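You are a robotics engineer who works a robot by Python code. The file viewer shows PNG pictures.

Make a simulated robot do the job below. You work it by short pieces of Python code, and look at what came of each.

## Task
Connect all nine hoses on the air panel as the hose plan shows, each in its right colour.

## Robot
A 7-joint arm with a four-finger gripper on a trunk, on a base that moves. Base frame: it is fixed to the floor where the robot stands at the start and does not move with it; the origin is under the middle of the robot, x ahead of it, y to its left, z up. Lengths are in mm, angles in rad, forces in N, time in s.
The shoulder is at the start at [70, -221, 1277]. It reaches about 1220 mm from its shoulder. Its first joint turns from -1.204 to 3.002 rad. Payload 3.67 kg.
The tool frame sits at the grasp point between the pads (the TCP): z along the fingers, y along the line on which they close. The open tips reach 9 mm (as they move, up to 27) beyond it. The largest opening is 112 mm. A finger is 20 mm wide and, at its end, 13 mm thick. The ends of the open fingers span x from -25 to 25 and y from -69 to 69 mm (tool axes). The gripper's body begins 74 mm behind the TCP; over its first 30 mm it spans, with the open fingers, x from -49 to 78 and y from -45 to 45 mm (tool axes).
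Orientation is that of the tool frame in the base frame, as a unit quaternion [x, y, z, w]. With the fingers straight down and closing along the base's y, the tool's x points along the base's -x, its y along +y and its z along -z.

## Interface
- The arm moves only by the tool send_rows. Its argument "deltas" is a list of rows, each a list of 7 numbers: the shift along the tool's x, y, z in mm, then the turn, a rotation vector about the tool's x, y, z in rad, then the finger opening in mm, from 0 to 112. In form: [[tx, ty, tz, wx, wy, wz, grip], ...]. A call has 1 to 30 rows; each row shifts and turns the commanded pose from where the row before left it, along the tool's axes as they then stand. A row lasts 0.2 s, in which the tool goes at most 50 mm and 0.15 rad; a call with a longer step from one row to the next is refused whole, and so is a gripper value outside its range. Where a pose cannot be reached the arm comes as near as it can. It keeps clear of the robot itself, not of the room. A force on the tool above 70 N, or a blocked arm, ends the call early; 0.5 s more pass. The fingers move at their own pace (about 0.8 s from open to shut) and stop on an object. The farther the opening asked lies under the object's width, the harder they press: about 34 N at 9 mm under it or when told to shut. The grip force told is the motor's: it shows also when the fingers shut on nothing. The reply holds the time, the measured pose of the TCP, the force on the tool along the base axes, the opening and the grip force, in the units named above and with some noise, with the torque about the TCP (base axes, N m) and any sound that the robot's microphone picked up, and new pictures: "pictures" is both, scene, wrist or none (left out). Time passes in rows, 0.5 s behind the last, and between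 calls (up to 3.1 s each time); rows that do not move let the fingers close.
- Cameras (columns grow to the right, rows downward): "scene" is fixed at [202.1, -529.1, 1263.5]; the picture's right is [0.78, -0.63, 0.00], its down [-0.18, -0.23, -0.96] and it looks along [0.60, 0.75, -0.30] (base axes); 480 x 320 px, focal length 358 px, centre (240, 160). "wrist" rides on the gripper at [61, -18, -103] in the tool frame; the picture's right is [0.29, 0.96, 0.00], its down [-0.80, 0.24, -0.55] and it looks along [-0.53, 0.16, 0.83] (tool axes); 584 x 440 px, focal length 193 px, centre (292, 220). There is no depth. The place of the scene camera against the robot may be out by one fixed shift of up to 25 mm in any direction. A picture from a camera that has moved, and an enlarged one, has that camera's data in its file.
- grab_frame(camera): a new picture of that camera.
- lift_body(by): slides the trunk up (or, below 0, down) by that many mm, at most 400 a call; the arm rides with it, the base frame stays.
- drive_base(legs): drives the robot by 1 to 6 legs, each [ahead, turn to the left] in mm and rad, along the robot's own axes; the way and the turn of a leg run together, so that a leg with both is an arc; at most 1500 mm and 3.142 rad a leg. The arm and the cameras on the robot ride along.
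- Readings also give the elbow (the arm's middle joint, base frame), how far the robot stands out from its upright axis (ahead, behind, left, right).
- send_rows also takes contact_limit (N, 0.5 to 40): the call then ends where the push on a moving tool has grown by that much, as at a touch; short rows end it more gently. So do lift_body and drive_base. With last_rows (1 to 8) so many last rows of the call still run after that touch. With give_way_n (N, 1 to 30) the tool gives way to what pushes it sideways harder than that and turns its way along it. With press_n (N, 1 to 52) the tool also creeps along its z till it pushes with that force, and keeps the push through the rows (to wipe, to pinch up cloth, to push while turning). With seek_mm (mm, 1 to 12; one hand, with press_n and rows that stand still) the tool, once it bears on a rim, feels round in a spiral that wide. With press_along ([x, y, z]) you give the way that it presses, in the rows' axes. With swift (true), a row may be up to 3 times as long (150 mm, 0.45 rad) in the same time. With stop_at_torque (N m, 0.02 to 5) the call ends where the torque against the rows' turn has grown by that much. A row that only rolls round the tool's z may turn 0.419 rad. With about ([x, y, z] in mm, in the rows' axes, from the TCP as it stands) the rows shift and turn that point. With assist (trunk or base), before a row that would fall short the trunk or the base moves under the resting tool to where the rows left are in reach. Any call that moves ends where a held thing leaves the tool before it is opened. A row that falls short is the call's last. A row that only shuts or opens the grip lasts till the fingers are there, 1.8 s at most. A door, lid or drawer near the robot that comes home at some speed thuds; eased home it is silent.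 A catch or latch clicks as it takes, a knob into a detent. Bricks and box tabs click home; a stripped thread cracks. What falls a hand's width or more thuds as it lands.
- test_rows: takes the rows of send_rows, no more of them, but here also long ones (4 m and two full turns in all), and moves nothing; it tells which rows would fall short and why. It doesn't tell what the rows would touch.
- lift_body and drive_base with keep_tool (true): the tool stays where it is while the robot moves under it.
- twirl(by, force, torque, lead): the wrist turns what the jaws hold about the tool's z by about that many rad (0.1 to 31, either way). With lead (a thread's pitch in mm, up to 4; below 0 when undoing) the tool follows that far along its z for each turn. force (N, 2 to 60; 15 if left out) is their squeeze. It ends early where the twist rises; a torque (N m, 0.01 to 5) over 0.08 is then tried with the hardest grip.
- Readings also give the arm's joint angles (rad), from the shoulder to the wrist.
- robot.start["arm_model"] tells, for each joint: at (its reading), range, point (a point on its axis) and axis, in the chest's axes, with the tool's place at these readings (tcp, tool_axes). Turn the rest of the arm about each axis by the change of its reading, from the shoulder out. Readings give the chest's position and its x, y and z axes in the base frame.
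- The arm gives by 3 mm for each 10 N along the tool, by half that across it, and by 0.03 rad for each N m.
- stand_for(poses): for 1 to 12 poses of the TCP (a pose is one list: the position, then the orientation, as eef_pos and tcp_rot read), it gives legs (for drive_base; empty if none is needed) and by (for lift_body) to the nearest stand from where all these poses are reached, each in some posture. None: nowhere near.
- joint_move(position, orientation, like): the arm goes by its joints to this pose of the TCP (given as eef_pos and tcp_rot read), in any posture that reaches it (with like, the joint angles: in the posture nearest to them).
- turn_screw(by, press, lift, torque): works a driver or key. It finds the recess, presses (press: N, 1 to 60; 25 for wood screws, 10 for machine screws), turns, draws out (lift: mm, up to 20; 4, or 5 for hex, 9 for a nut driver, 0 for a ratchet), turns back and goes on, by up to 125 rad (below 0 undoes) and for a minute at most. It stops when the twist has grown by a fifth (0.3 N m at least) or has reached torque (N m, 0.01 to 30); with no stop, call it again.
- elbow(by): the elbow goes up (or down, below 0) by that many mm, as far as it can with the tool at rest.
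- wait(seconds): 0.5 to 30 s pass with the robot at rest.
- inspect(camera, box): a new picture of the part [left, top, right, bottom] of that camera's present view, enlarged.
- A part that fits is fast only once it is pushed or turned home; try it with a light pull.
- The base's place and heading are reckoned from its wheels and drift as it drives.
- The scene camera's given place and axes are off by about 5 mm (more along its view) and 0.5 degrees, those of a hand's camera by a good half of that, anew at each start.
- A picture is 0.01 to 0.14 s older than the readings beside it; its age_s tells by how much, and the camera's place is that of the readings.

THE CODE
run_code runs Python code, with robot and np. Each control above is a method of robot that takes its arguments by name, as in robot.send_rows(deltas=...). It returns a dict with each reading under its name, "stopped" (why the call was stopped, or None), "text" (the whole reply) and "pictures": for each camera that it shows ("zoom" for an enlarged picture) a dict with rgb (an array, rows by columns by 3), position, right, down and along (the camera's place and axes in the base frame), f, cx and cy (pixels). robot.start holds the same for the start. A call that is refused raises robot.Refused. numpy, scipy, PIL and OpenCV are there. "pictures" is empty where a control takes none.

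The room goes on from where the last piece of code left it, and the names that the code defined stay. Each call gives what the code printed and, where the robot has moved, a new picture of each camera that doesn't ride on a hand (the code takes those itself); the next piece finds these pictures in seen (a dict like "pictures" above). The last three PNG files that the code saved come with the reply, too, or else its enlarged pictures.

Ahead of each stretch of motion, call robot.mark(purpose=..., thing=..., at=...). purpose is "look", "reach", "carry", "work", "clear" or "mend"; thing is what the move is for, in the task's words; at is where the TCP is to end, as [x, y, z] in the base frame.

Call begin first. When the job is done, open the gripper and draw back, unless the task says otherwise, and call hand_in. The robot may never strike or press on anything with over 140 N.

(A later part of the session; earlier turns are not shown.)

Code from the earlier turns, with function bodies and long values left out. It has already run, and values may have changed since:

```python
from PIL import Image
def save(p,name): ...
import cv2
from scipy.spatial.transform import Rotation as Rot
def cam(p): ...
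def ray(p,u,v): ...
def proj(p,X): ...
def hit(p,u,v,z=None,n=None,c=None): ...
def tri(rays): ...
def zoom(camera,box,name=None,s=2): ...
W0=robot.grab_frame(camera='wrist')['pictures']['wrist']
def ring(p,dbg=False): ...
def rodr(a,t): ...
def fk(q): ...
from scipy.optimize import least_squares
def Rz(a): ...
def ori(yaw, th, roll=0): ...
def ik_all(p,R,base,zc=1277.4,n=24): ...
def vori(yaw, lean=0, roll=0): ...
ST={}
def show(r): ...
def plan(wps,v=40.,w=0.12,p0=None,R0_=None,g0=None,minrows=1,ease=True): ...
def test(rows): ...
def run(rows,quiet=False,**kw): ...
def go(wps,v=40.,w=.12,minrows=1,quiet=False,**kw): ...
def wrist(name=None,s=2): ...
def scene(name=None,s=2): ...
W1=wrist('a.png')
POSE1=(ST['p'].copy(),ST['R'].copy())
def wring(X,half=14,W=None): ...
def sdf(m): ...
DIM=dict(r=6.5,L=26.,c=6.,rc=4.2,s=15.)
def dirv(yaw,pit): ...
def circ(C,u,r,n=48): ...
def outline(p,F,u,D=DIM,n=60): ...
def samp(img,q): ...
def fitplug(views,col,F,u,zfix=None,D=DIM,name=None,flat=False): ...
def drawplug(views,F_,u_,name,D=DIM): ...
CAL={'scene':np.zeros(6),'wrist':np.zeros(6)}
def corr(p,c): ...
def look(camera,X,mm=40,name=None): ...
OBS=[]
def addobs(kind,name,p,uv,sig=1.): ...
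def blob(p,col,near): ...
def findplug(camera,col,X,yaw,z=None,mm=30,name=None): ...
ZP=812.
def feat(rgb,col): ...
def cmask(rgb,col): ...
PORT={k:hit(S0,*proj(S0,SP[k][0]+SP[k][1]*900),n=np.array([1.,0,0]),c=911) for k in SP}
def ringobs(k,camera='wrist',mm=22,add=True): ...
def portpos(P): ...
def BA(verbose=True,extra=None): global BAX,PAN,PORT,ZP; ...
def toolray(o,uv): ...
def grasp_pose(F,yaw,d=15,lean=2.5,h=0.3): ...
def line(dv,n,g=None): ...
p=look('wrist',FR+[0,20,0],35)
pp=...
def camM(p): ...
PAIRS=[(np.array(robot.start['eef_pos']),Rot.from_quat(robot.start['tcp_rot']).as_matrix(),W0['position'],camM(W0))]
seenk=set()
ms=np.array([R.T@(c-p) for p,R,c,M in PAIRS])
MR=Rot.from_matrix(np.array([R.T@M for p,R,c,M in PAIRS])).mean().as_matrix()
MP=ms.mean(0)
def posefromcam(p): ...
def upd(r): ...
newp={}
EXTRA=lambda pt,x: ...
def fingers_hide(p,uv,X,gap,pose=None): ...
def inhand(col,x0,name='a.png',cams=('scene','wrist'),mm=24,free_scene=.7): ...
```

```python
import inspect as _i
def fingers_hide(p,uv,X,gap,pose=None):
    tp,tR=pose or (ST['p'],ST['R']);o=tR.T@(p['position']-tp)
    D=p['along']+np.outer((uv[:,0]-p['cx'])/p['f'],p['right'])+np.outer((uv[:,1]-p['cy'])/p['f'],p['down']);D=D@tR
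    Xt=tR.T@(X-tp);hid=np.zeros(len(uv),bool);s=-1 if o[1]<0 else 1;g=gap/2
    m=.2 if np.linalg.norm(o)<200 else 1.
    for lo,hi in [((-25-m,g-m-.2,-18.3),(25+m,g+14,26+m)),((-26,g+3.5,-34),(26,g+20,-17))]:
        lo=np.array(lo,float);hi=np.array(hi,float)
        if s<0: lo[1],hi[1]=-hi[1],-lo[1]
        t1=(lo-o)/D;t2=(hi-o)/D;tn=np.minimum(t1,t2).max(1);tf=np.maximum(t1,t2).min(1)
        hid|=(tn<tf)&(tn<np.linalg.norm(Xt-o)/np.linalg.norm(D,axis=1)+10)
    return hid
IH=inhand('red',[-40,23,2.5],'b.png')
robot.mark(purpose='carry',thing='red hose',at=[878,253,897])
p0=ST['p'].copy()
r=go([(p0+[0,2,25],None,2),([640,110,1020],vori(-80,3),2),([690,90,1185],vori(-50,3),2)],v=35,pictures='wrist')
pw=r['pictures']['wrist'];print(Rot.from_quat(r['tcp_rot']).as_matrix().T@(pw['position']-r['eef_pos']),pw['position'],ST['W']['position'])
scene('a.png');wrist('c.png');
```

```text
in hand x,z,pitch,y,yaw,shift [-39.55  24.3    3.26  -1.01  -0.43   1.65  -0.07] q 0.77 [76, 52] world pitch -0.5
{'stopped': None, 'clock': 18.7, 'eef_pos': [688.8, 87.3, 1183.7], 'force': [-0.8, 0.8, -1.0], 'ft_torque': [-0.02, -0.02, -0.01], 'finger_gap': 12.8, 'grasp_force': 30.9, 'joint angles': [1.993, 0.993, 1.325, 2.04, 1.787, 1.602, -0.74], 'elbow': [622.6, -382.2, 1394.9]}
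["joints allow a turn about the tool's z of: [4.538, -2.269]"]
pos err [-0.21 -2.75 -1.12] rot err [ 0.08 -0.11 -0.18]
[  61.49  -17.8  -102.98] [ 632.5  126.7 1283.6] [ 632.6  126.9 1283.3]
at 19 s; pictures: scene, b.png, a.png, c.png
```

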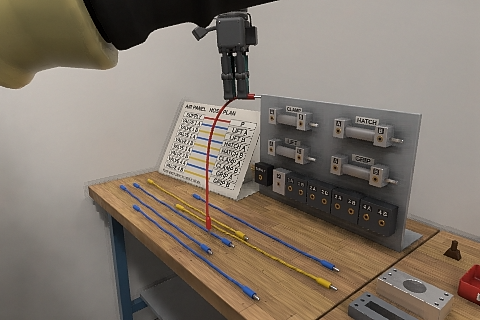

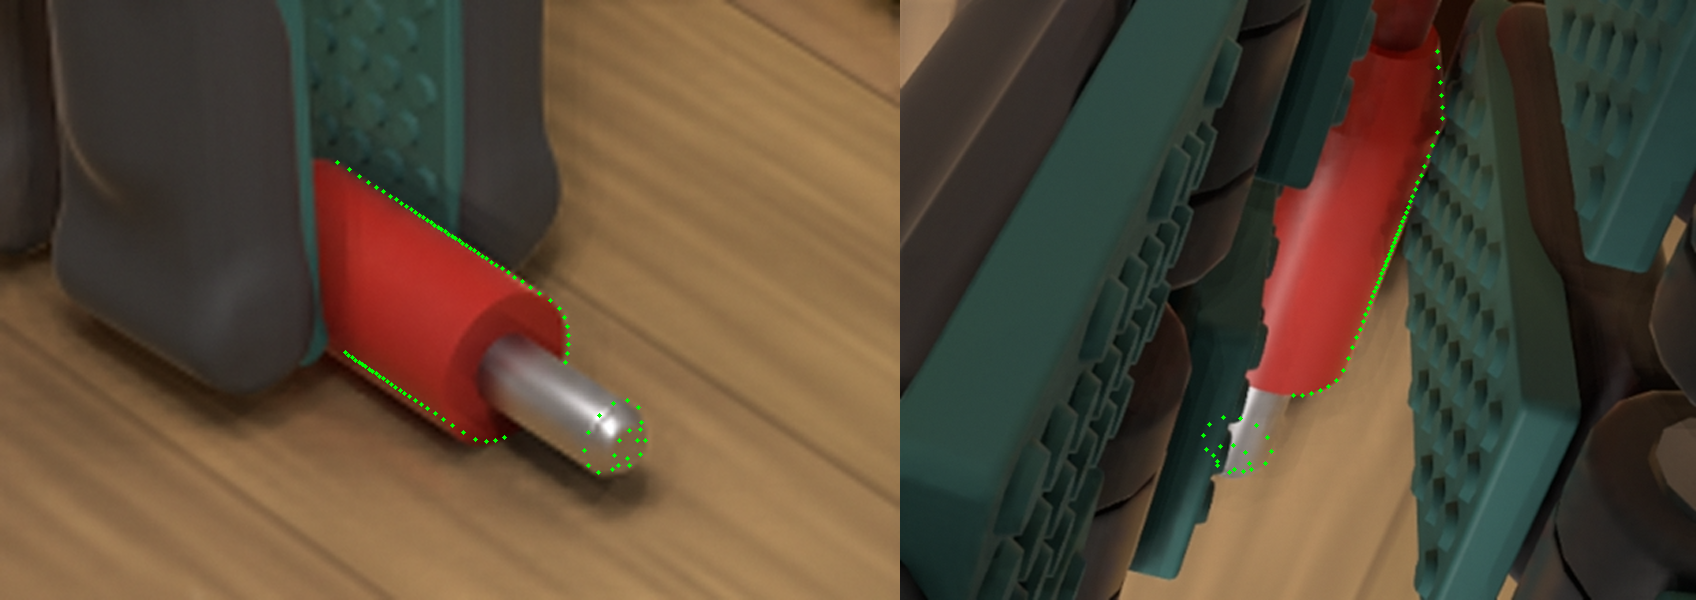

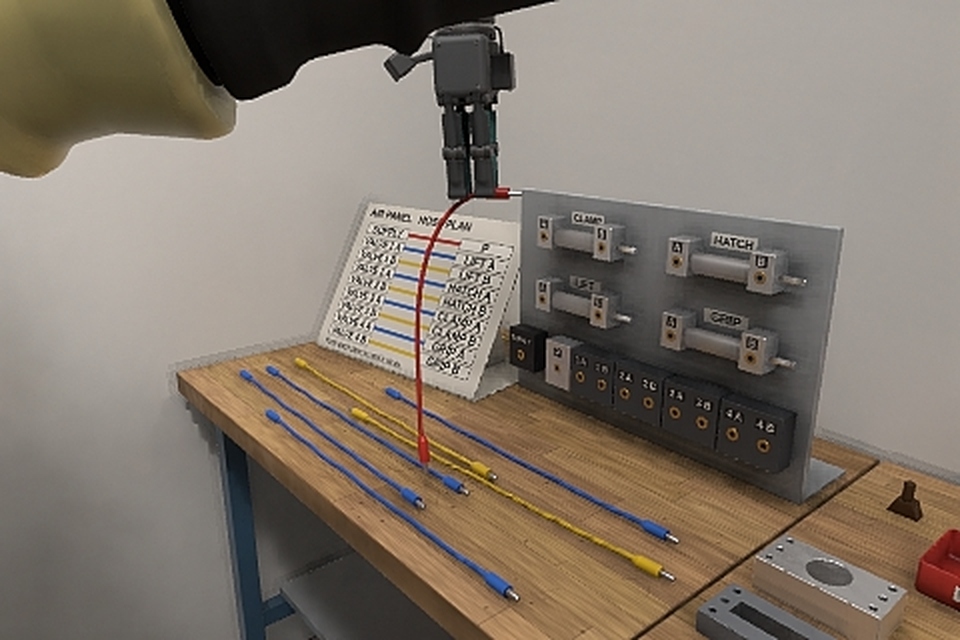

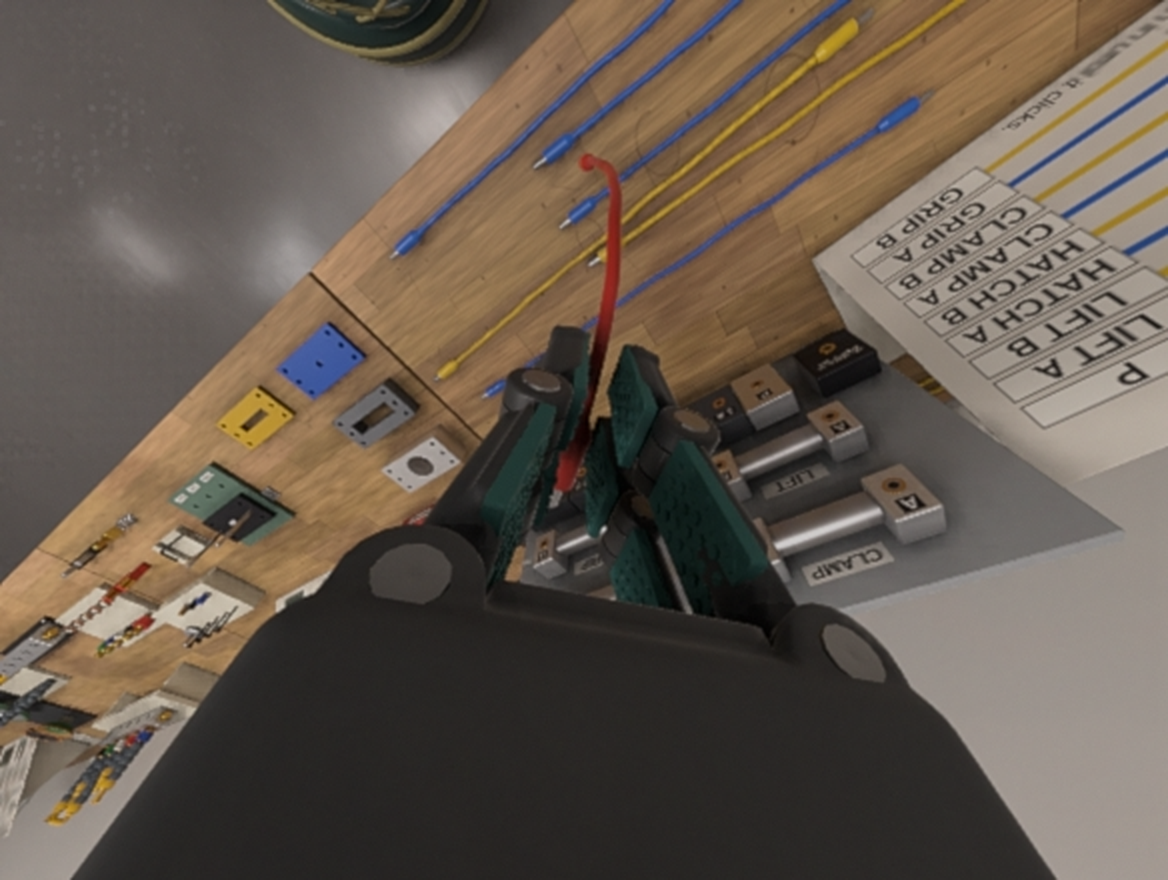

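```python
Ws=corr(wrist(),CAL['wrist']);Ss=corr(scene(),CAL['scene'])
X,e=tri([ray(Ws,586/2,162/2),ray(Ss,425/2,458/2)]);print('hang',X,e,ST['R'].T@(X-ST['p']),hit(Ss,427/2,473/2,n=np.array([1.,0,0]),c=X[0]))
def screws(add=True):
    a,b,s1,s2=BAX[29:33];out=[]
    tp,tR=ST['p'],ST['R']
    p=look('scene',tp+tR@np.array([0,-b,(s1+s2)/2]),32);g=cv2.cvtColor(p['rgb'],cv2.COLOR_RGB2GRAY).astype(np.float32);im=p['rgb'].copy()
    nrm=-tR[:,1];cs=nrm@(p['position']-tp)/np.linalg.norm(p['position']-tp)
    if cs<.35: return None
    for k,X in {'sA':(a,-b,s1),'sB':(-a,-b,s1),'sC':(a,-b,s2),'sD':(-a,-b,s2)}.items():
        Xw=tp+tR@np.array(X);c=proj(p,Xw);s=p['f']/((Xw-p['position'])@p['along'])
        if not(15<c[0]<465 and 15<c[1]<305): continue
        def ringpts(r): return proj(p,circ(Xw,nrm,r,24))-c
        r0,r1,r2=ringpts(.35),ringpts(1.2),ringpts(1.95);best=None
        for dx in np.arange(-2.5*s,2.5*s,.5):
            for dy in np.arange(-2.5*s,2.5*s,.5):
                q=c+[dx,dy];sc=2*np.median(samp(g,q+r1))-samp(g,q+r0).mean()-samp(g,q+r2).mean()
                if best is None or sc>best[0]: best=(sc,q)
        out.append((k,round(float(best[0])),((best[1]-c)/s).round(2).tolist()));cv2.circle(im,tuple(int(v) for v in best[1]),1,(0,255,0),-1)
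        if add and best[0]>25: addobs('scene',k,p,best[1])
    print(out);return cv2.resize(im,(400,300))
ims=[screws()]+[ringobs(k)[1] for k in ('SUP','P','LA','CA','GB')]
Image.fromarray(np.vstack([np.hstack(ims[i*3:i*3+3]) for i in range(2)])).save('b.png')
IH=inhand('red',IH,'a.png')
```

```text
hang [634.07 121.03 841.02] [4.089187497904934, 4.089187497904908] [ 79.55 -21.97 339.09] [634.07 110.37 825.34]
[('sA', 103, [-0.71, 0.98]), ('sB', 116, [-0.53, 1.14]), ('sC', 102, [-0.78, 1.04]), ('sD', 98, [-0.6, 1.2])]
in hand x,z,pitch,y,yaw,shift [-37.94  25.05   2.54  -0.55   0.69   0.54  -0.24] q 0.91 [74, 53] world pitch 0.5
at 22 s; pictures: b.png, a.png
```

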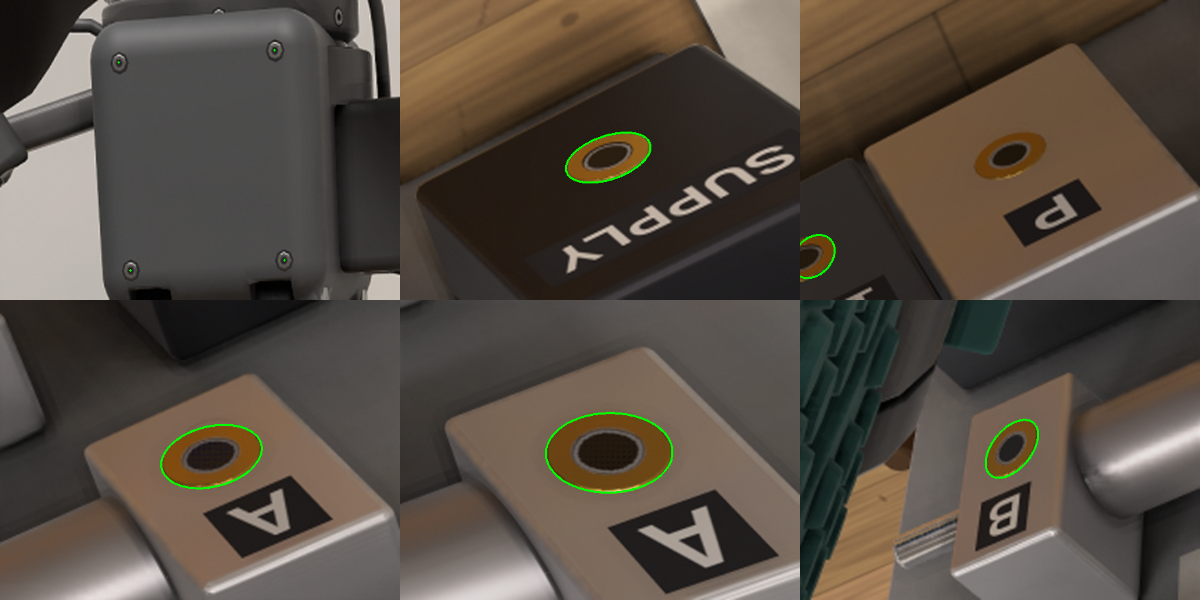

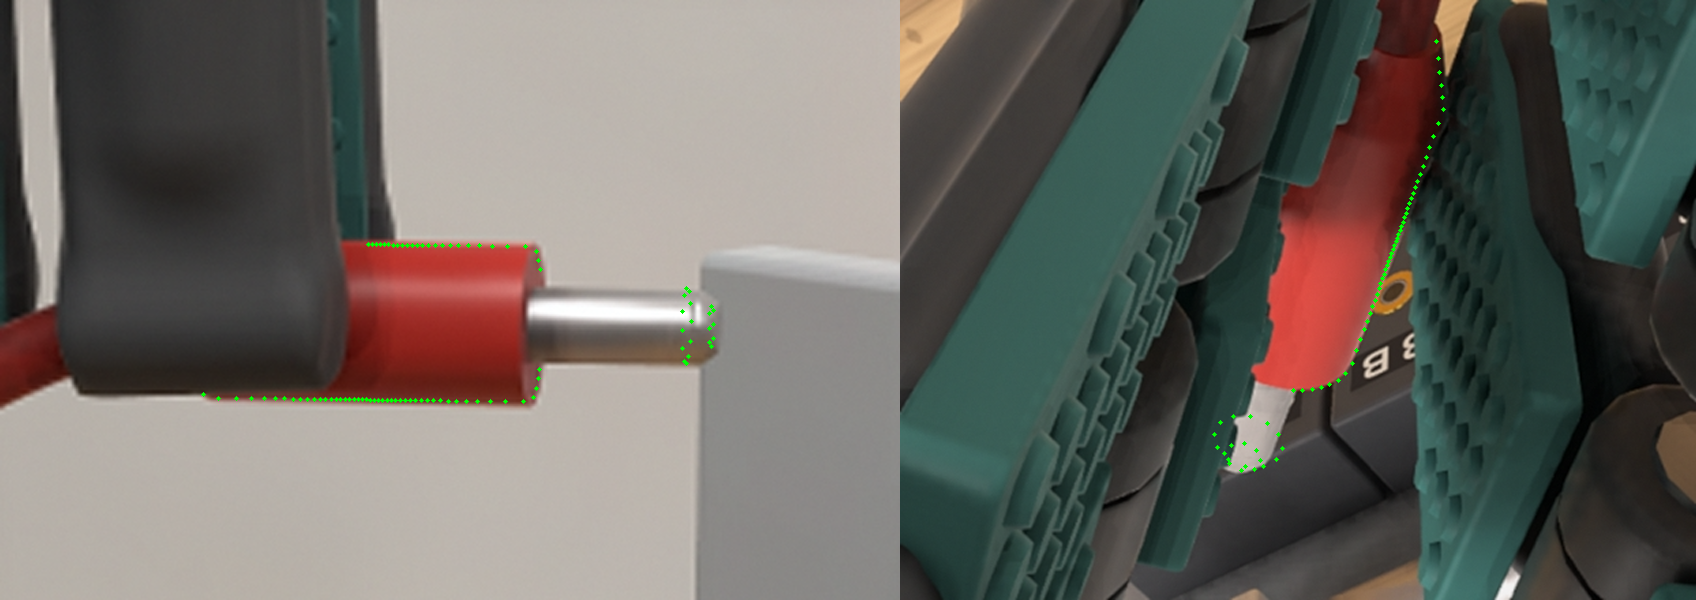

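```python
i=[j for j,o in enumerate(OBS) if o['name']=='P'][-1];del OBS[i]
DIM.update(r=6.45,L=26.2,s=15.)
EXTRA=lambda pt,x:np.r_[(x[28]-6.4-(828.0-1.0-x[33]))/.5,(x[33]-26.6)/.7,(x[23]-100)/.1,(x[24]-195)/.1,(x[16]-82)/.1,(x[17]-40)/.1,(x[22]-110)/.1,x[25:28]/.1]
PLX=BA(extra=EXTRA)
IH=inhand('red',IH,'a.png')
def ins_pose(k,ih,back,roll=0,extra_lean=0,off=(0,0)):
    yaw=np.degrees(PAN[3]/1000);R=vori(yaw,ih[2]+extra_lean,roll);n=dirv(np.radians(yaw),0)
    a=np.radians(ih[2]);tip_t=np.array([ih[0]-15*np.cos(a),0,ih[1]+15*np.sin(a)])
    T=PORT[k]+n*(15-back)+np.array([0,off[0],off[1]])
    return T-R@tip_t,R
pi_,Ri=ins_pose('SUP',IH,27,roll=3);print(pi_)
wp=[([800,-30,1190],vori(-15,3),2),([882,-100,1178],vori(5,3),2),([872,-55,1140],vori(3,3),2),([842,70,1060],vori(0,3),2),([832,190,960],Ri,2),(pi_+[-12,-4,6],Ri,2),(pi_,Ri,2)]
rows=plan(wp,v=32);print(len(rows));test(rows)
```

```text
scene [-2.74 11.36 -8.55  6.14  5.5   2.89] [3.33 1.38 0.85 1.05 4.19 1.49]
wrist [-1.68 -2.22 -3.69  0.91 -3.07 -3.49] [0.51 0.56 0.92 1.91 2.83 3.79]
panel [ 918.9   126.62  874.44   12.52   82.     39.99   46.98  126.95   81.98 -147.98  109.99  100.    195.02    0.04    0.01   -0.  ] 
   sd [0.63 1.34 1.   4.38 0.07 0.09 0.28 0.3  0.28 0.27 0.09 0.08 0.09 0.1  0.1  0.1 ]
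zp..  [ 806.57   19.03   41.37 -128.68  -86.63   26.36  -18.39] [0.94 0.1  0.66 1.07 1.08 0.64 1.  ]
pose errs [[-0.14  0.11  0.06  0.06  1.14  0.03]
 [ 0.47  0.17  0.17  0.08  0.59 -0.23]
 [ 0.08 -0.34  0.26 -0.16 -0.02  0.03]
 [-0.3  -0.   -0.25 -0.88 -1.32  0.09]]
[('w', 'H1R', [0.6, -1.7]), ('w', ('t', 25, -11.15), [2.5, -0.0]), ('w', ('u', 25, 11.15), [-3.7, -1.1]), ('w', ('u', 5, 11.15), [-1.7, 0.6]), ('w', ('u', -5, 11.15), [-3.0, -0.3]), ('w', ('u', -25, 11.15), [-2.6, 1.4]), ('w', 'SUP', [-0.0, -1.7]), ('w', 'GB', [-2.0, 1.5])]
in hand x,z,pitch,y,yaw,shift [-38.05  25.04   3.53  -0.71   0.89   0.67  -0.04] q 0.91 [75, 53] world pitch -0.5
[850.82 251.54 897.06]
25
every row is in reach
at 22 s; pictures: scene, a.png
```

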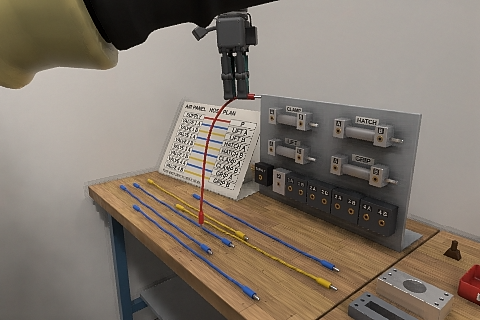

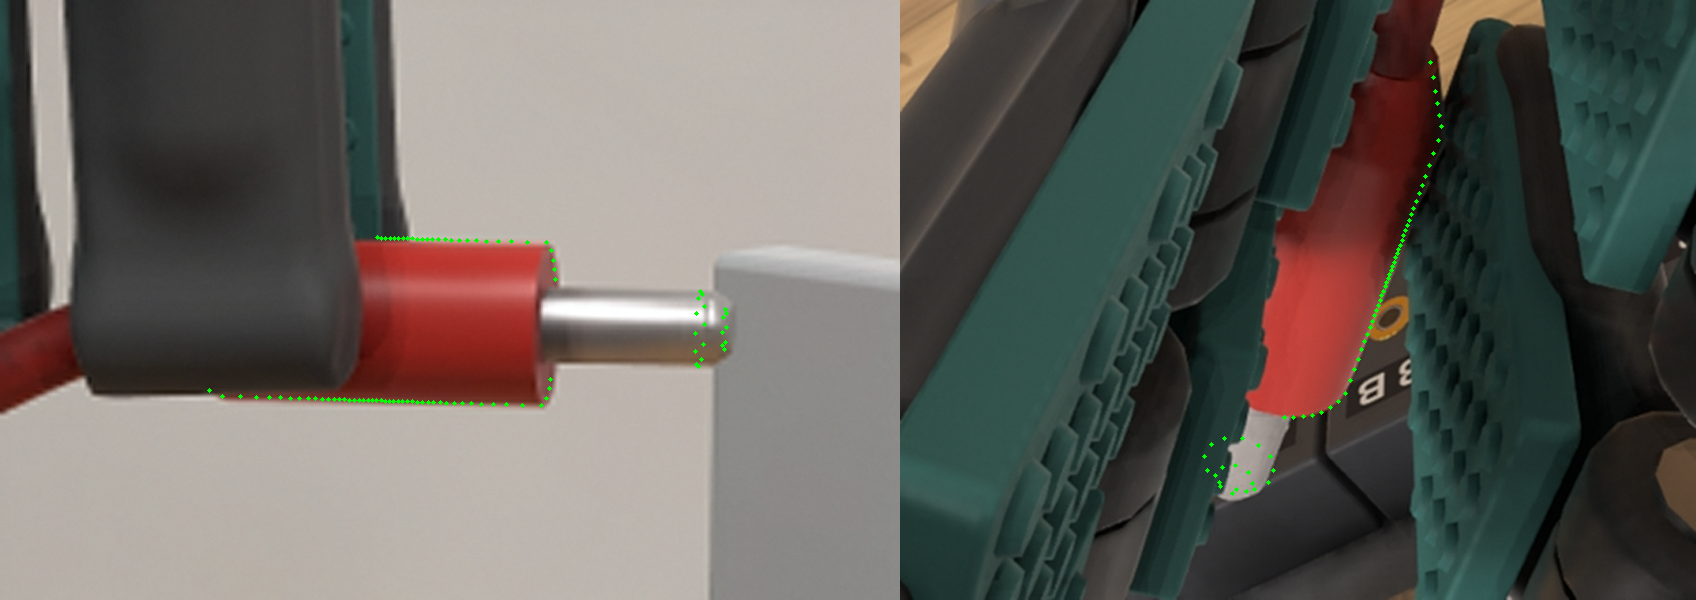

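```python
r=run(rows);print(ST['p']-pi_,np.degrees(Rot.from_matrix(ST['R']@Ri.T).as_rotvec()))
scene('b.png');wrist('c.png')
IH=inhand('red',IH,'a.png',mm=32)
```

```text
{'stopped': None, 'clock': 27.1, 'eef_pos': [849.6, 253.1, 898.4], 'force': [0.3, -0.2, -0.1], 'ft_torque': [0.0, 0.0, 0.0], 'finger_gap': 12.8, 'grasp_force': 30.6, 'joint angles': [1.59, 0.639, 1.241, 1.473, 1.566, 1.192, -1.805], 'elbow': [690.9, -194.1, 1265.4]}
["joints allow a turn about the tool's z of: [4.712, -1.047]"]
[-2.27  1.64  2.04] [-0.1  -0.35  0.06]
in hand x,z,pitch,y,yaw,shift [-41.42  25.46  -0.45  -0.92  -0.25  -2.04   0.27] q 0.97 [9, 52] world pitch 4.3
at 27 s; pictures: scene, b.png, c.png, a.png
```

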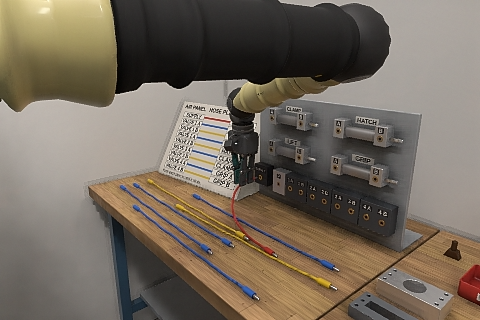

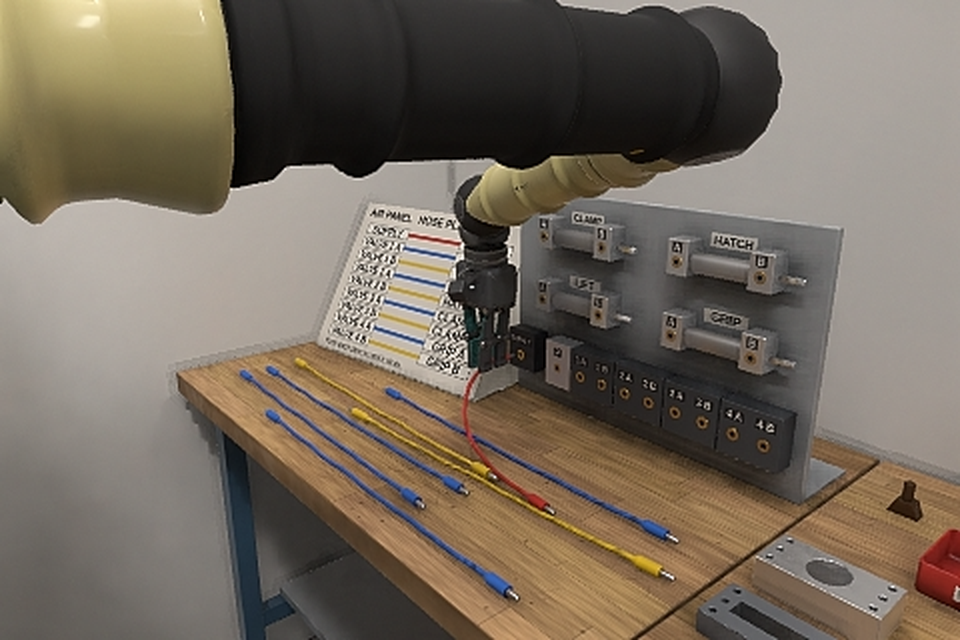

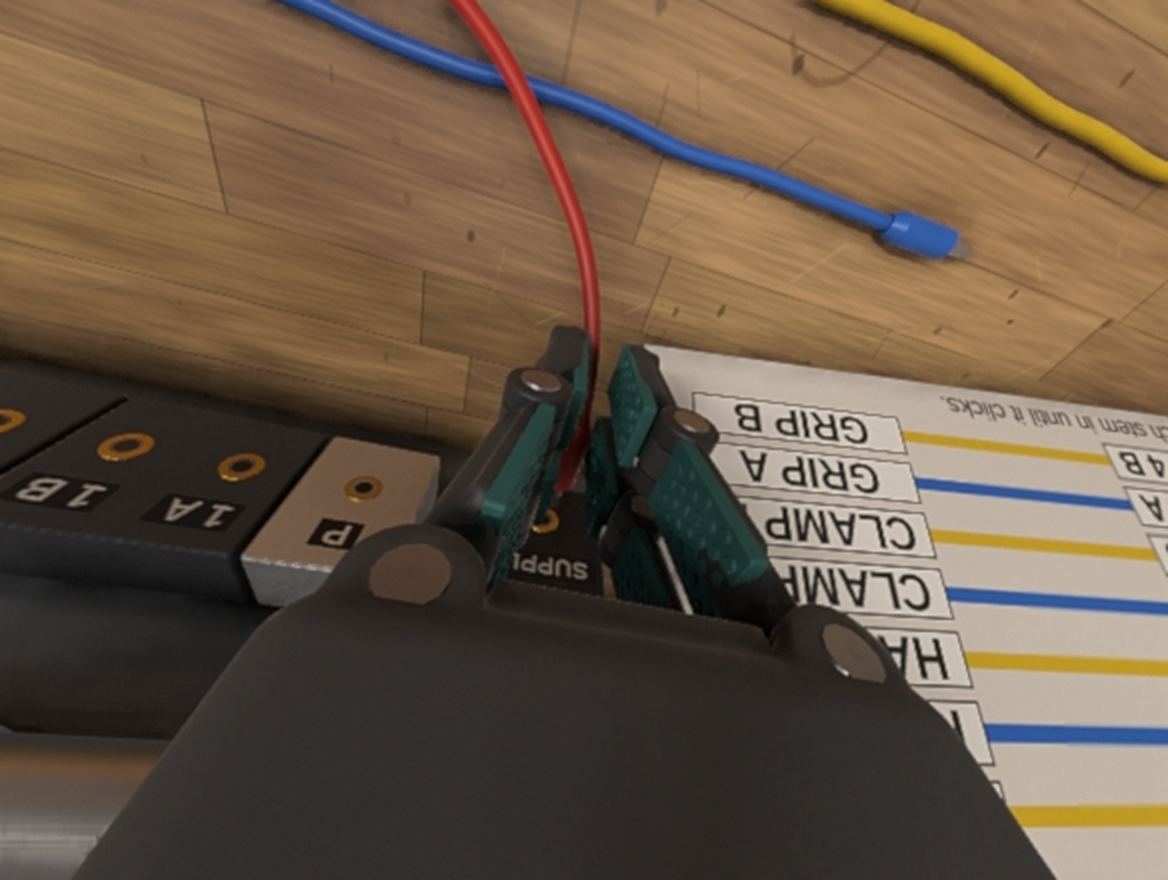

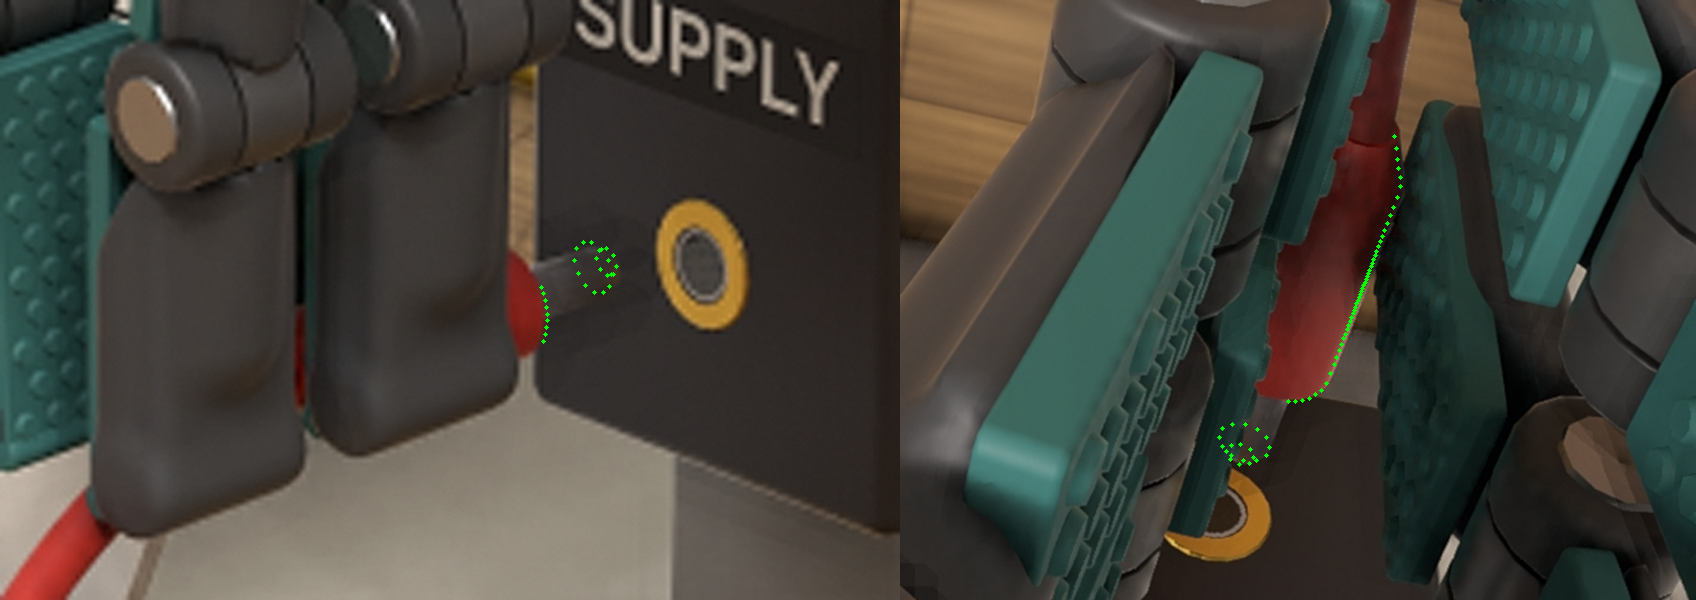

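```python
IH=np.array([-38.05,25.04,3.2,0,0,0,0])
ims=[screws()]+[ringobs(k,mm=16)[1] for k in ('P','1A','1B')]
Image.fromarray(np.hstack(ims)).save('b.png')
PLX=BA(extra=EXTRA)
def axisview(k,name='a.png',mm=17,ih=None,cams=('scene','wrist'),gam=.55):
    n=dirv(PAN[3]/1000,0);ims=[];vs=[]
    for c in cams:
        p=look(c,PORT[k]-n*14,mm);vs.append(p);kk=720/p['rgb'].shape[0]
        im=cv2.resize(cv2.bilateralFilter(p['rgb'],5,20,3),None,fx=kk,fy=kk,interpolation=cv2.INTER_CUBIC);im=(255*np.clip(im/200.,0,1)**gam).astype(np.uint8)
        a=proj(p,PORT[k]);b=proj(p,PORT[k]-n*45);d=(b-a)/np.linalg.norm(b-a);nr=np.array([-d[1],d[0]])
        for t in np.arange(0,40,2.):
            X=PORT[k]-n*t;s=p['f']/((X-p['position'])@p['along'])
            v=(X-p['position']);v/=np.linalg.norm(v);w=np.cross(v,n);w/=np.linalg.norm(w)
            for sg in(-3,0,3): q=proj(p,X+w*sg)*kk;cv2.circle(im,(int(q[0]),int(q[1])),1 if sg==0 else 2,(0,255,255),-1)
        for q in proj(p,circ(PORT[k],n,7,16))*kk: cv2.circle(im,(int(q[0]),int(q[1])),2,(0,255,255),-1)
        if ih is not None:
            an=np.radians(ih[2]);F=ST['p']+ST['R']@np.array([ih[0],0,ih[1]]);u=ST['R']@np.array([-np.cos(an),0,np.sin(an)])
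            for q in np.vstack([proj(p,circ(F+u*13.5,u,3,10)),proj(p,circ(F,u,6.45,20))])*kk: cv2.circle(im,(int(q[0]),int(q[1])),2,(0,255,0),-1)
        ims.append(im)
    Image.fromarray(np.hstack(ims)).save(name)
    if ih is not None: print('tip - port',F+u*15-PORT[k])
    return vs
vs=axisview('SUP',ih=IH)
```

```text
[('sA', 65, [-0.6, 0.61]), ('sB', 72, [-0.55, 0.68]), ('sC', 56, [-0.67, 0.65]), ('sD', 85, [1.87, 2.49])]
scene [-2.86 11.   -8.66  6.78  5.87  2.26] [2.07 1.16 0.84 0.94 2.37 1.16]
wrist [-1.93 -2.59 -3.84 -0.99 -0.65 -1.74] [0.39 0.52 0.78 1.75 2.13 2.06]
panel [ 919.68  126.83  875.38   12.09   82.     40.     47.43  127.29   82.2  -147.92  110.     99.99  195.04    0.02    0.02    0.03] 
   sd [0.49 0.72 0.84 2.76 0.07 0.09 0.33 0.29 0.27 0.27 0.09 0.08 0.1  0.1  0.1  0.1 ]
zp..  [ 807.04   19.05   41.22 -129.45  -87.33   26.26  -18.22] [0.79 0.09 0.55 0.85 0.85 0.66 0.97]
pose errs [[-0.09  0.12  0.11 -0.13  1.09  0.43]
 [ 0.81  0.4   0.12  0.11  0.42 -0.46]
 [ 0.28 -0.28  0.27 -0.15 -0.07  0.09]
 [-0.24  0.   -0.11 -1.44 -1.64  0.19]
 [-0.4  -0.19 -0.38  0.08  0.55 -0.61]]
[('w', ('t', 25, -11.15), [2.2, 0.3]), ('w', ('u', 25, 11.15), [-3.8, -1.0]), ('w', ('u', 5, 11.15), [-1.8, 0.6]), ('w', ('u', -5, 11.15), [-3.1, -0.3]), ('w', ('u', -25, 11.15), [-2.7, 1.2]), ('w', 'H3R', [0.3, 1.7]), ('w', 'SUP', [-0.2, -2.7]), ('w', 'CA', [1.2, 1.7]), ('w', 'GB', [-2.5, 1.9]), ('s', 'sD', [-9.4, -6.6]), ('w', 'P', [-12.3, -51.7])]
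tip - port [-14.98   0.95   1.52]
at 27 s; pictures: b.png
```

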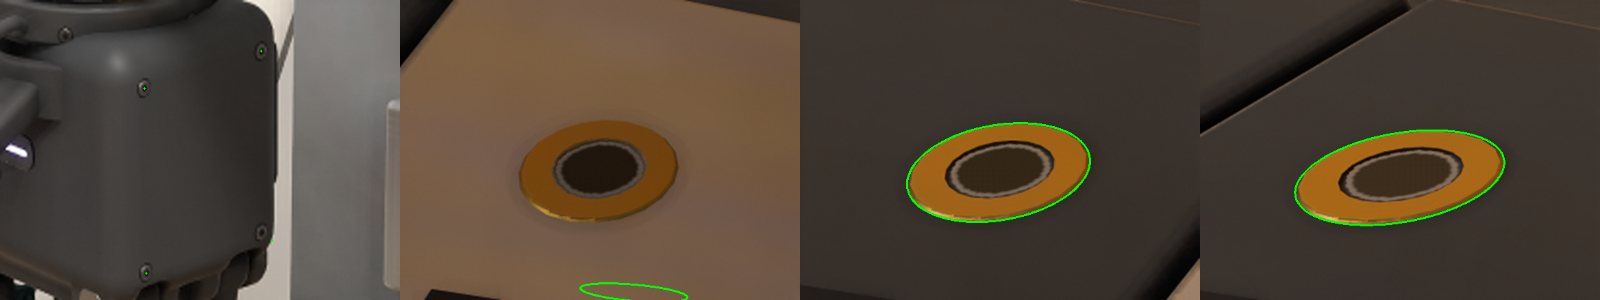

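```python
for nm in ('P','sD'):
    i=[j for j,o in enumerate(OBS) if o['name']==nm][-1];del OBS[i]
PLX=BA(extra=EXTRA)
def axisview(k,name='a.png',mm=17,ih=None,cams=('scene','wrist'),gam=.55):
    n=dirv(PAN[3]/1000,0);ims=[];vs=[]
    for c in cams:
        p=look(c,PORT[k]-n*14,mm);vs.append(p);kk=640/p['rgb'].shape[0]
        im=cv2.resize(cv2.bilateralFilter(p['rgb'],5,20,3),None,fx=kk,fy=kk,interpolation=cv2.INTER_CUBIC);im=(255*np.clip(im/200.,0,1)**gam).astype(np.uint8)
        for t in np.arange(0,40,2.):
            X=PORT[k]-n*t
            v=(X-p['position']);v/=np.linalg.norm(v);w=np.cross(v,n);w/=np.linalg.norm(w)
            for sg in(-3,0,3): q=proj(p,X+w*sg)*kk;cv2.circle(im,(int(q[0]),int(q[1])),1 if sg==0 else 2,(0,255,255),-1)
        for q in proj(p,circ(PORT[k],n,7,16))*kk: cv2.circle(im,(int(q[0]),int(q[1])),2,(0,255,255),-1)
        if ih is not None:
            an=np.radians(ih[2]);F=ST['p']+ST['R']@np.array([ih[0],0,ih[1]]);u=ST['R']@np.array([-np.cos(an),0,np.sin(an)])
            for q in np.vstack([proj(p,circ(F+u*13.5,u,3,10)),proj(p,circ(F,u,6.45,20))])*kk: cv2.circle(im,(int(q[0]),int(q[1])),2,(0,255,0),-1)
        ims.append(im)
    Image.fromarray(np.hstack(ims)).save(name)
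    if ih is not None: print('tip - port',F+u*15-PORT[k])
    return vs
vs=axisview('SUP',ih=IH)
```

```text
scene [-4.62 11.11 -8.71  6.68  7.95  2.85] [2.04 1.15 0.82 0.93 2.32 1.13]
wrist [-1.63 -2.58 -3.9  -0.85 -2.69 -0.36] [0.38 0.52 0.77 1.72 2.1  2.03]
panel [ 919.62  126.3   875.23   10.27   82.03   40.     47.04  127.1    82.09 -147.96  109.99   99.99  195.04    0.02    0.02   -0.  ] 
   sd [0.48 0.69 0.84 2.71 0.07 0.08 0.28 0.29 0.27 0.27 0.09 0.08 0.1  0.1  0.1  0.09]
zp..  [ 807.     19.01   41.58 -129.31  -87.27   26.28  -18.26] [0.79 0.09 0.53 0.85 0.85 0.66 0.97]
pose errs [[-0.03  0.17  0.09 -0.07  1.06  0.41]
 [ 0.77  0.28  0.18  0.2   0.76 -0.14]
 [ 0.21 -0.31  0.28 -0.16 -0.06  0.07]
 [-0.29  0.   -0.19 -1.43 -1.71  0.12]
 [-0.37 -0.14 -0.28  0.54  0.45 -0.83]]
[('w', ('t', 25, -11.15), [2.1, 0.4]), ('w', ('u', 25, 11.15), [-4.0, -1.0]), ('w', ('u', 5, 11.15), [-2.0, 0.6]), ('w', ('u', -5, 11.15), [-3.2, -0.3]), ('w', ('u', -25, 11.15), [-2.7, 1.3]), ('w', 'H3R', [0.2, 1.7]), ('w', 'SUP', [-0.2, -2.5]), ('w', 'CA', [1.0, 1.7]), ('w', 'GB', [-1.9, 1.7])]
tip - port [-15.15   1.66   1.67]
at 27 s; pictures: a.png
```

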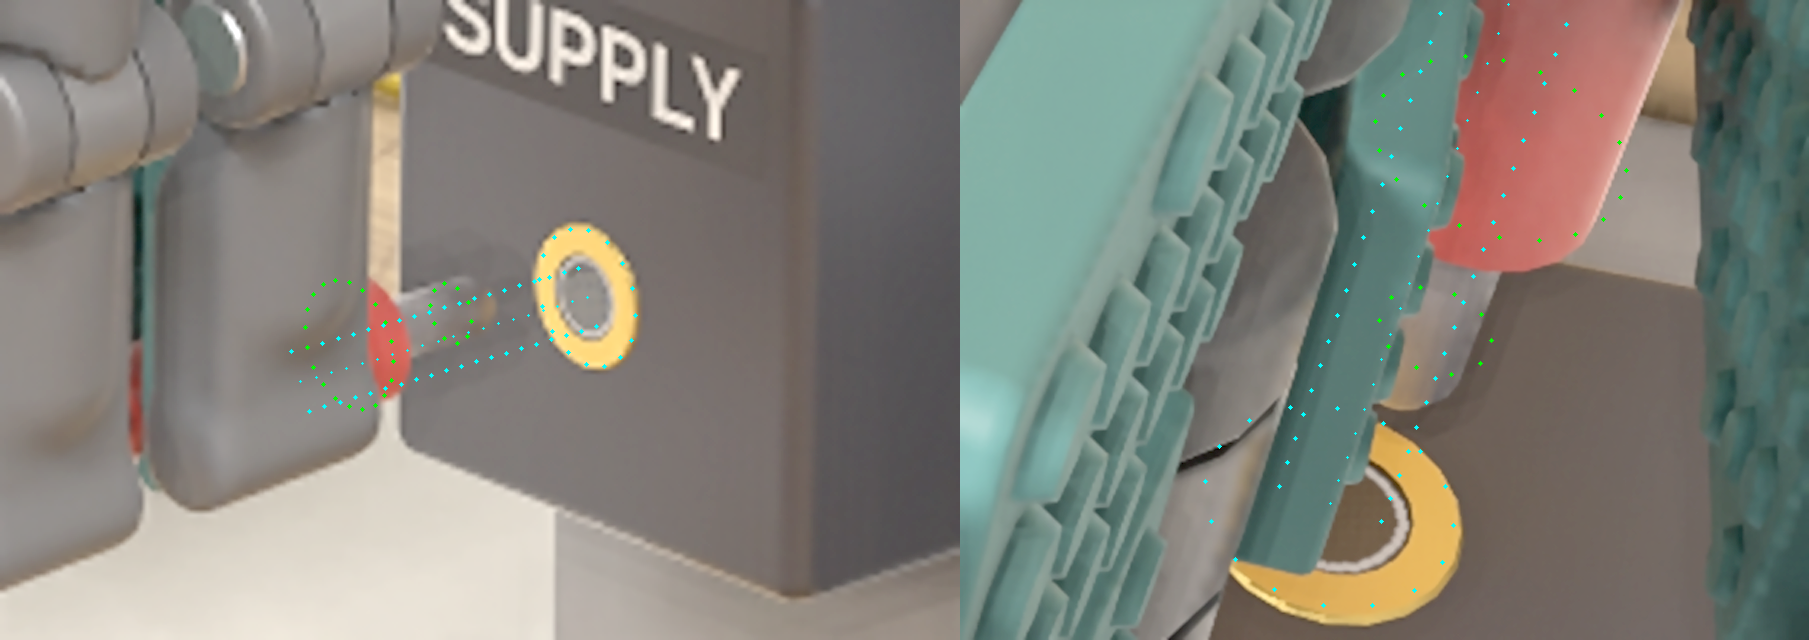

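```python
IH=np.array([-39.5,24.5,3.2,0,0,0,0])
pA=ST['p'].copy()
r=run(line([6,-.5,-1.7],2)+line([3.5,0,-.3],2));print(ST['p']-pA)
vs=axisview('SUP',ih=IH)
```

```text
{'stopped': None, 'clock': 28.4, 'eef_pos': [859.4, 251.5, 895.7], 'force': [0.1, -0.3, 0.4], 'ft_torque': [0.01, -0.04, 0.02], 'finger_gap': 12.8, 'grasp_force': 30.8, 'joint angles': [1.587, 0.634, 1.241, 1.442, 1.574, 1.19, -1.831], 'elbow': [690.5, -188.8, 1267.2]}
["joints allow a turn about the tool's z of: [4.712, -1.047]"]
[11.77 -0.21 -2.95]
tip - port [-1.98  1.37 -0.68]
at 28 s; pictures: scene, a.png
```

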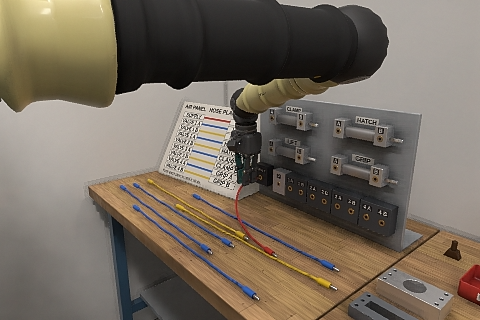

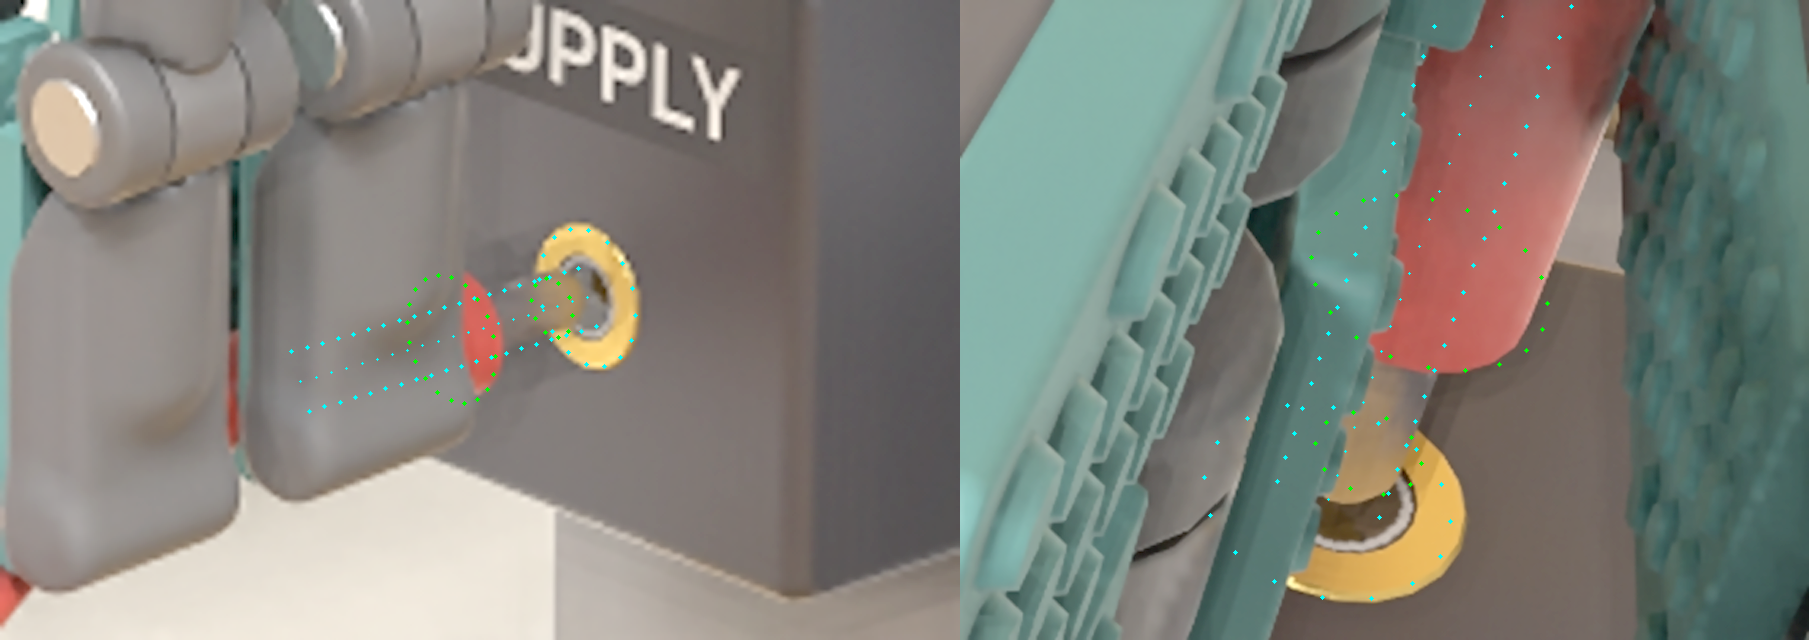

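```python
robot.mark(purpose='work',thing='red hose',at=(ST['p']+[17,0,0]).round().tolist())
pA=ST['p'].copy()
r=run(line([1.5,.6,0],1)+line([18,.2,0],10),contact_limit=18.);print(ST['p']-pA);print(r['text'])
vs=axisview('SUP',ih=IH)
```

```text
{'stopped': None, 'clock': 30.9, 'eef_pos': [876.3, 251.6, 897.3], 'force': [-10.0, -2.9, 0.5], 'ft_torque': [-0.08, 0.21, -0.11], 'finger_gap': 12.8, 'grasp_force': 31.7, 'joint angles': [1.578, 0.62, 1.248, 1.382, 1.599, 1.192, -1.876], 'elbow': [687.6, -181.6, 1261.1]}
["joints allow a turn about the tool's z of: [4.887, -1.047]", 'heard: snap']
[18.02  0.4  -0.32]
clock: 30.9
eef_pos: [876.3, 251.6, 897.3]
tcp_rot: [-0.003, 0.999, 0.026, 0.028]
force: [-10.0, -2.9, 0.5]
ft_torque: [-0.08, 0.21, -0.11]
finger_gap: 12.8
grasp_force: 31.7
joint angles: [1.578, 0.62, 1.248, 1.382, 1.599, 1.192, -1.876]
elbow: [687.6, -181.6, 1261.1]
joints allow a turn about the tool's z of: [4.887, -1.047]
trunk travel left (down, up): [-717.0, 123.0]
robot x, y, heading: [-2.0, 0.8, 0.513]
stands out: [935.0, 280.0, 300.0, 590.0]
chest position: [0.2, -0.6, 1269.9]
chest axes: [[0.8738, 0.4863, 0.0004], [-0.4863, 0.8738, 0.0003], [-0.0002, -0.0004, 1.0]]
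heard: snap
tip - port [15.88  1.71 -1.42]
at 31 s; pictures: scene, a.png
```

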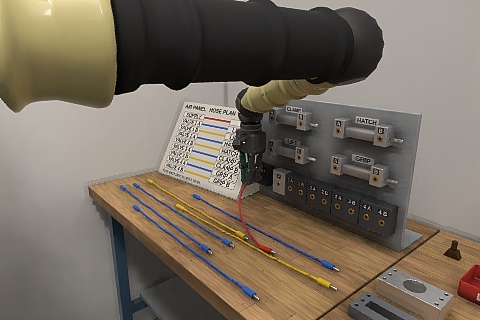

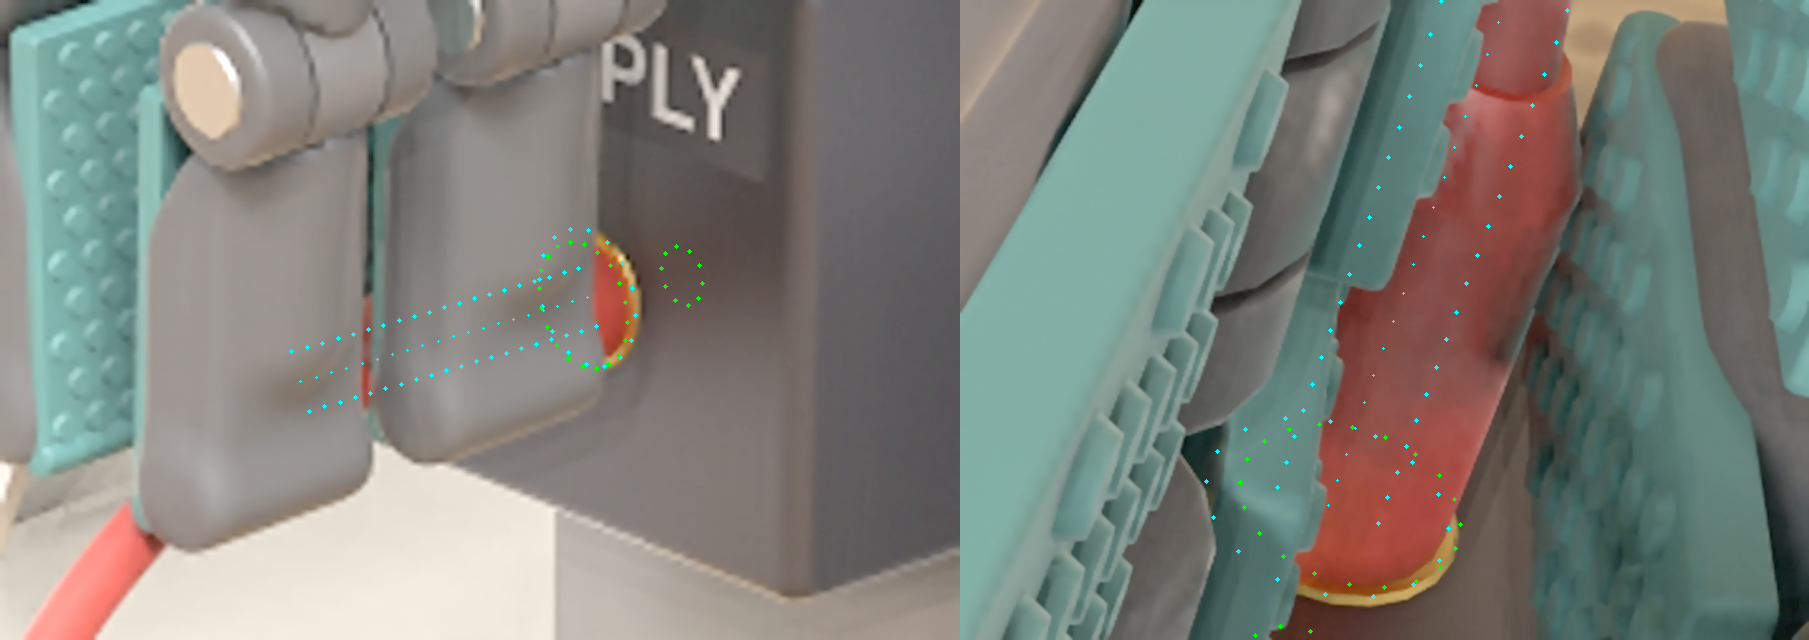

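```python
SEAT={'SUP':(ST['p'].copy(),ST['R'].copy(),IH.copy())}
pA=ST['p'].copy()
r=run(line([-4,-.4,0],2),contact_limit=18.);print(ST['p']-pA)
vs=axisview('SUP',ih=IH)
Ss=corr(scene(),CAL['scene']);print(hit(Ss,272,251,ZP))
zz=look('scene',hit(Ss,268,249,ZP),60,'b.png')
```

```text
{'stopped': None, 'clock': 31.7, 'eef_pos': [876.2, 251.4, 896.9], 'force': [3.5, 0.6, -1.0], 'ft_torque': [0.02, -0.08, 0.04], 'finger_gap': 12.8, 'grasp_force': 31.2, 'joint angles': [1.581, 0.623, 1.246, 1.393, 1.59, 1.185, -1.869], 'elbow': [690.5, -185.0, 1260.0]}
["joints allow a turn about the tool's z of: [4.887, -1.047]"]
[-0.13  0.46  0.13]
tip - port [15.9   2.21 -0.9 ]
[720.46  -5.98 807.  ]
at 32 s; pictures: scene, a.png, b.png
```

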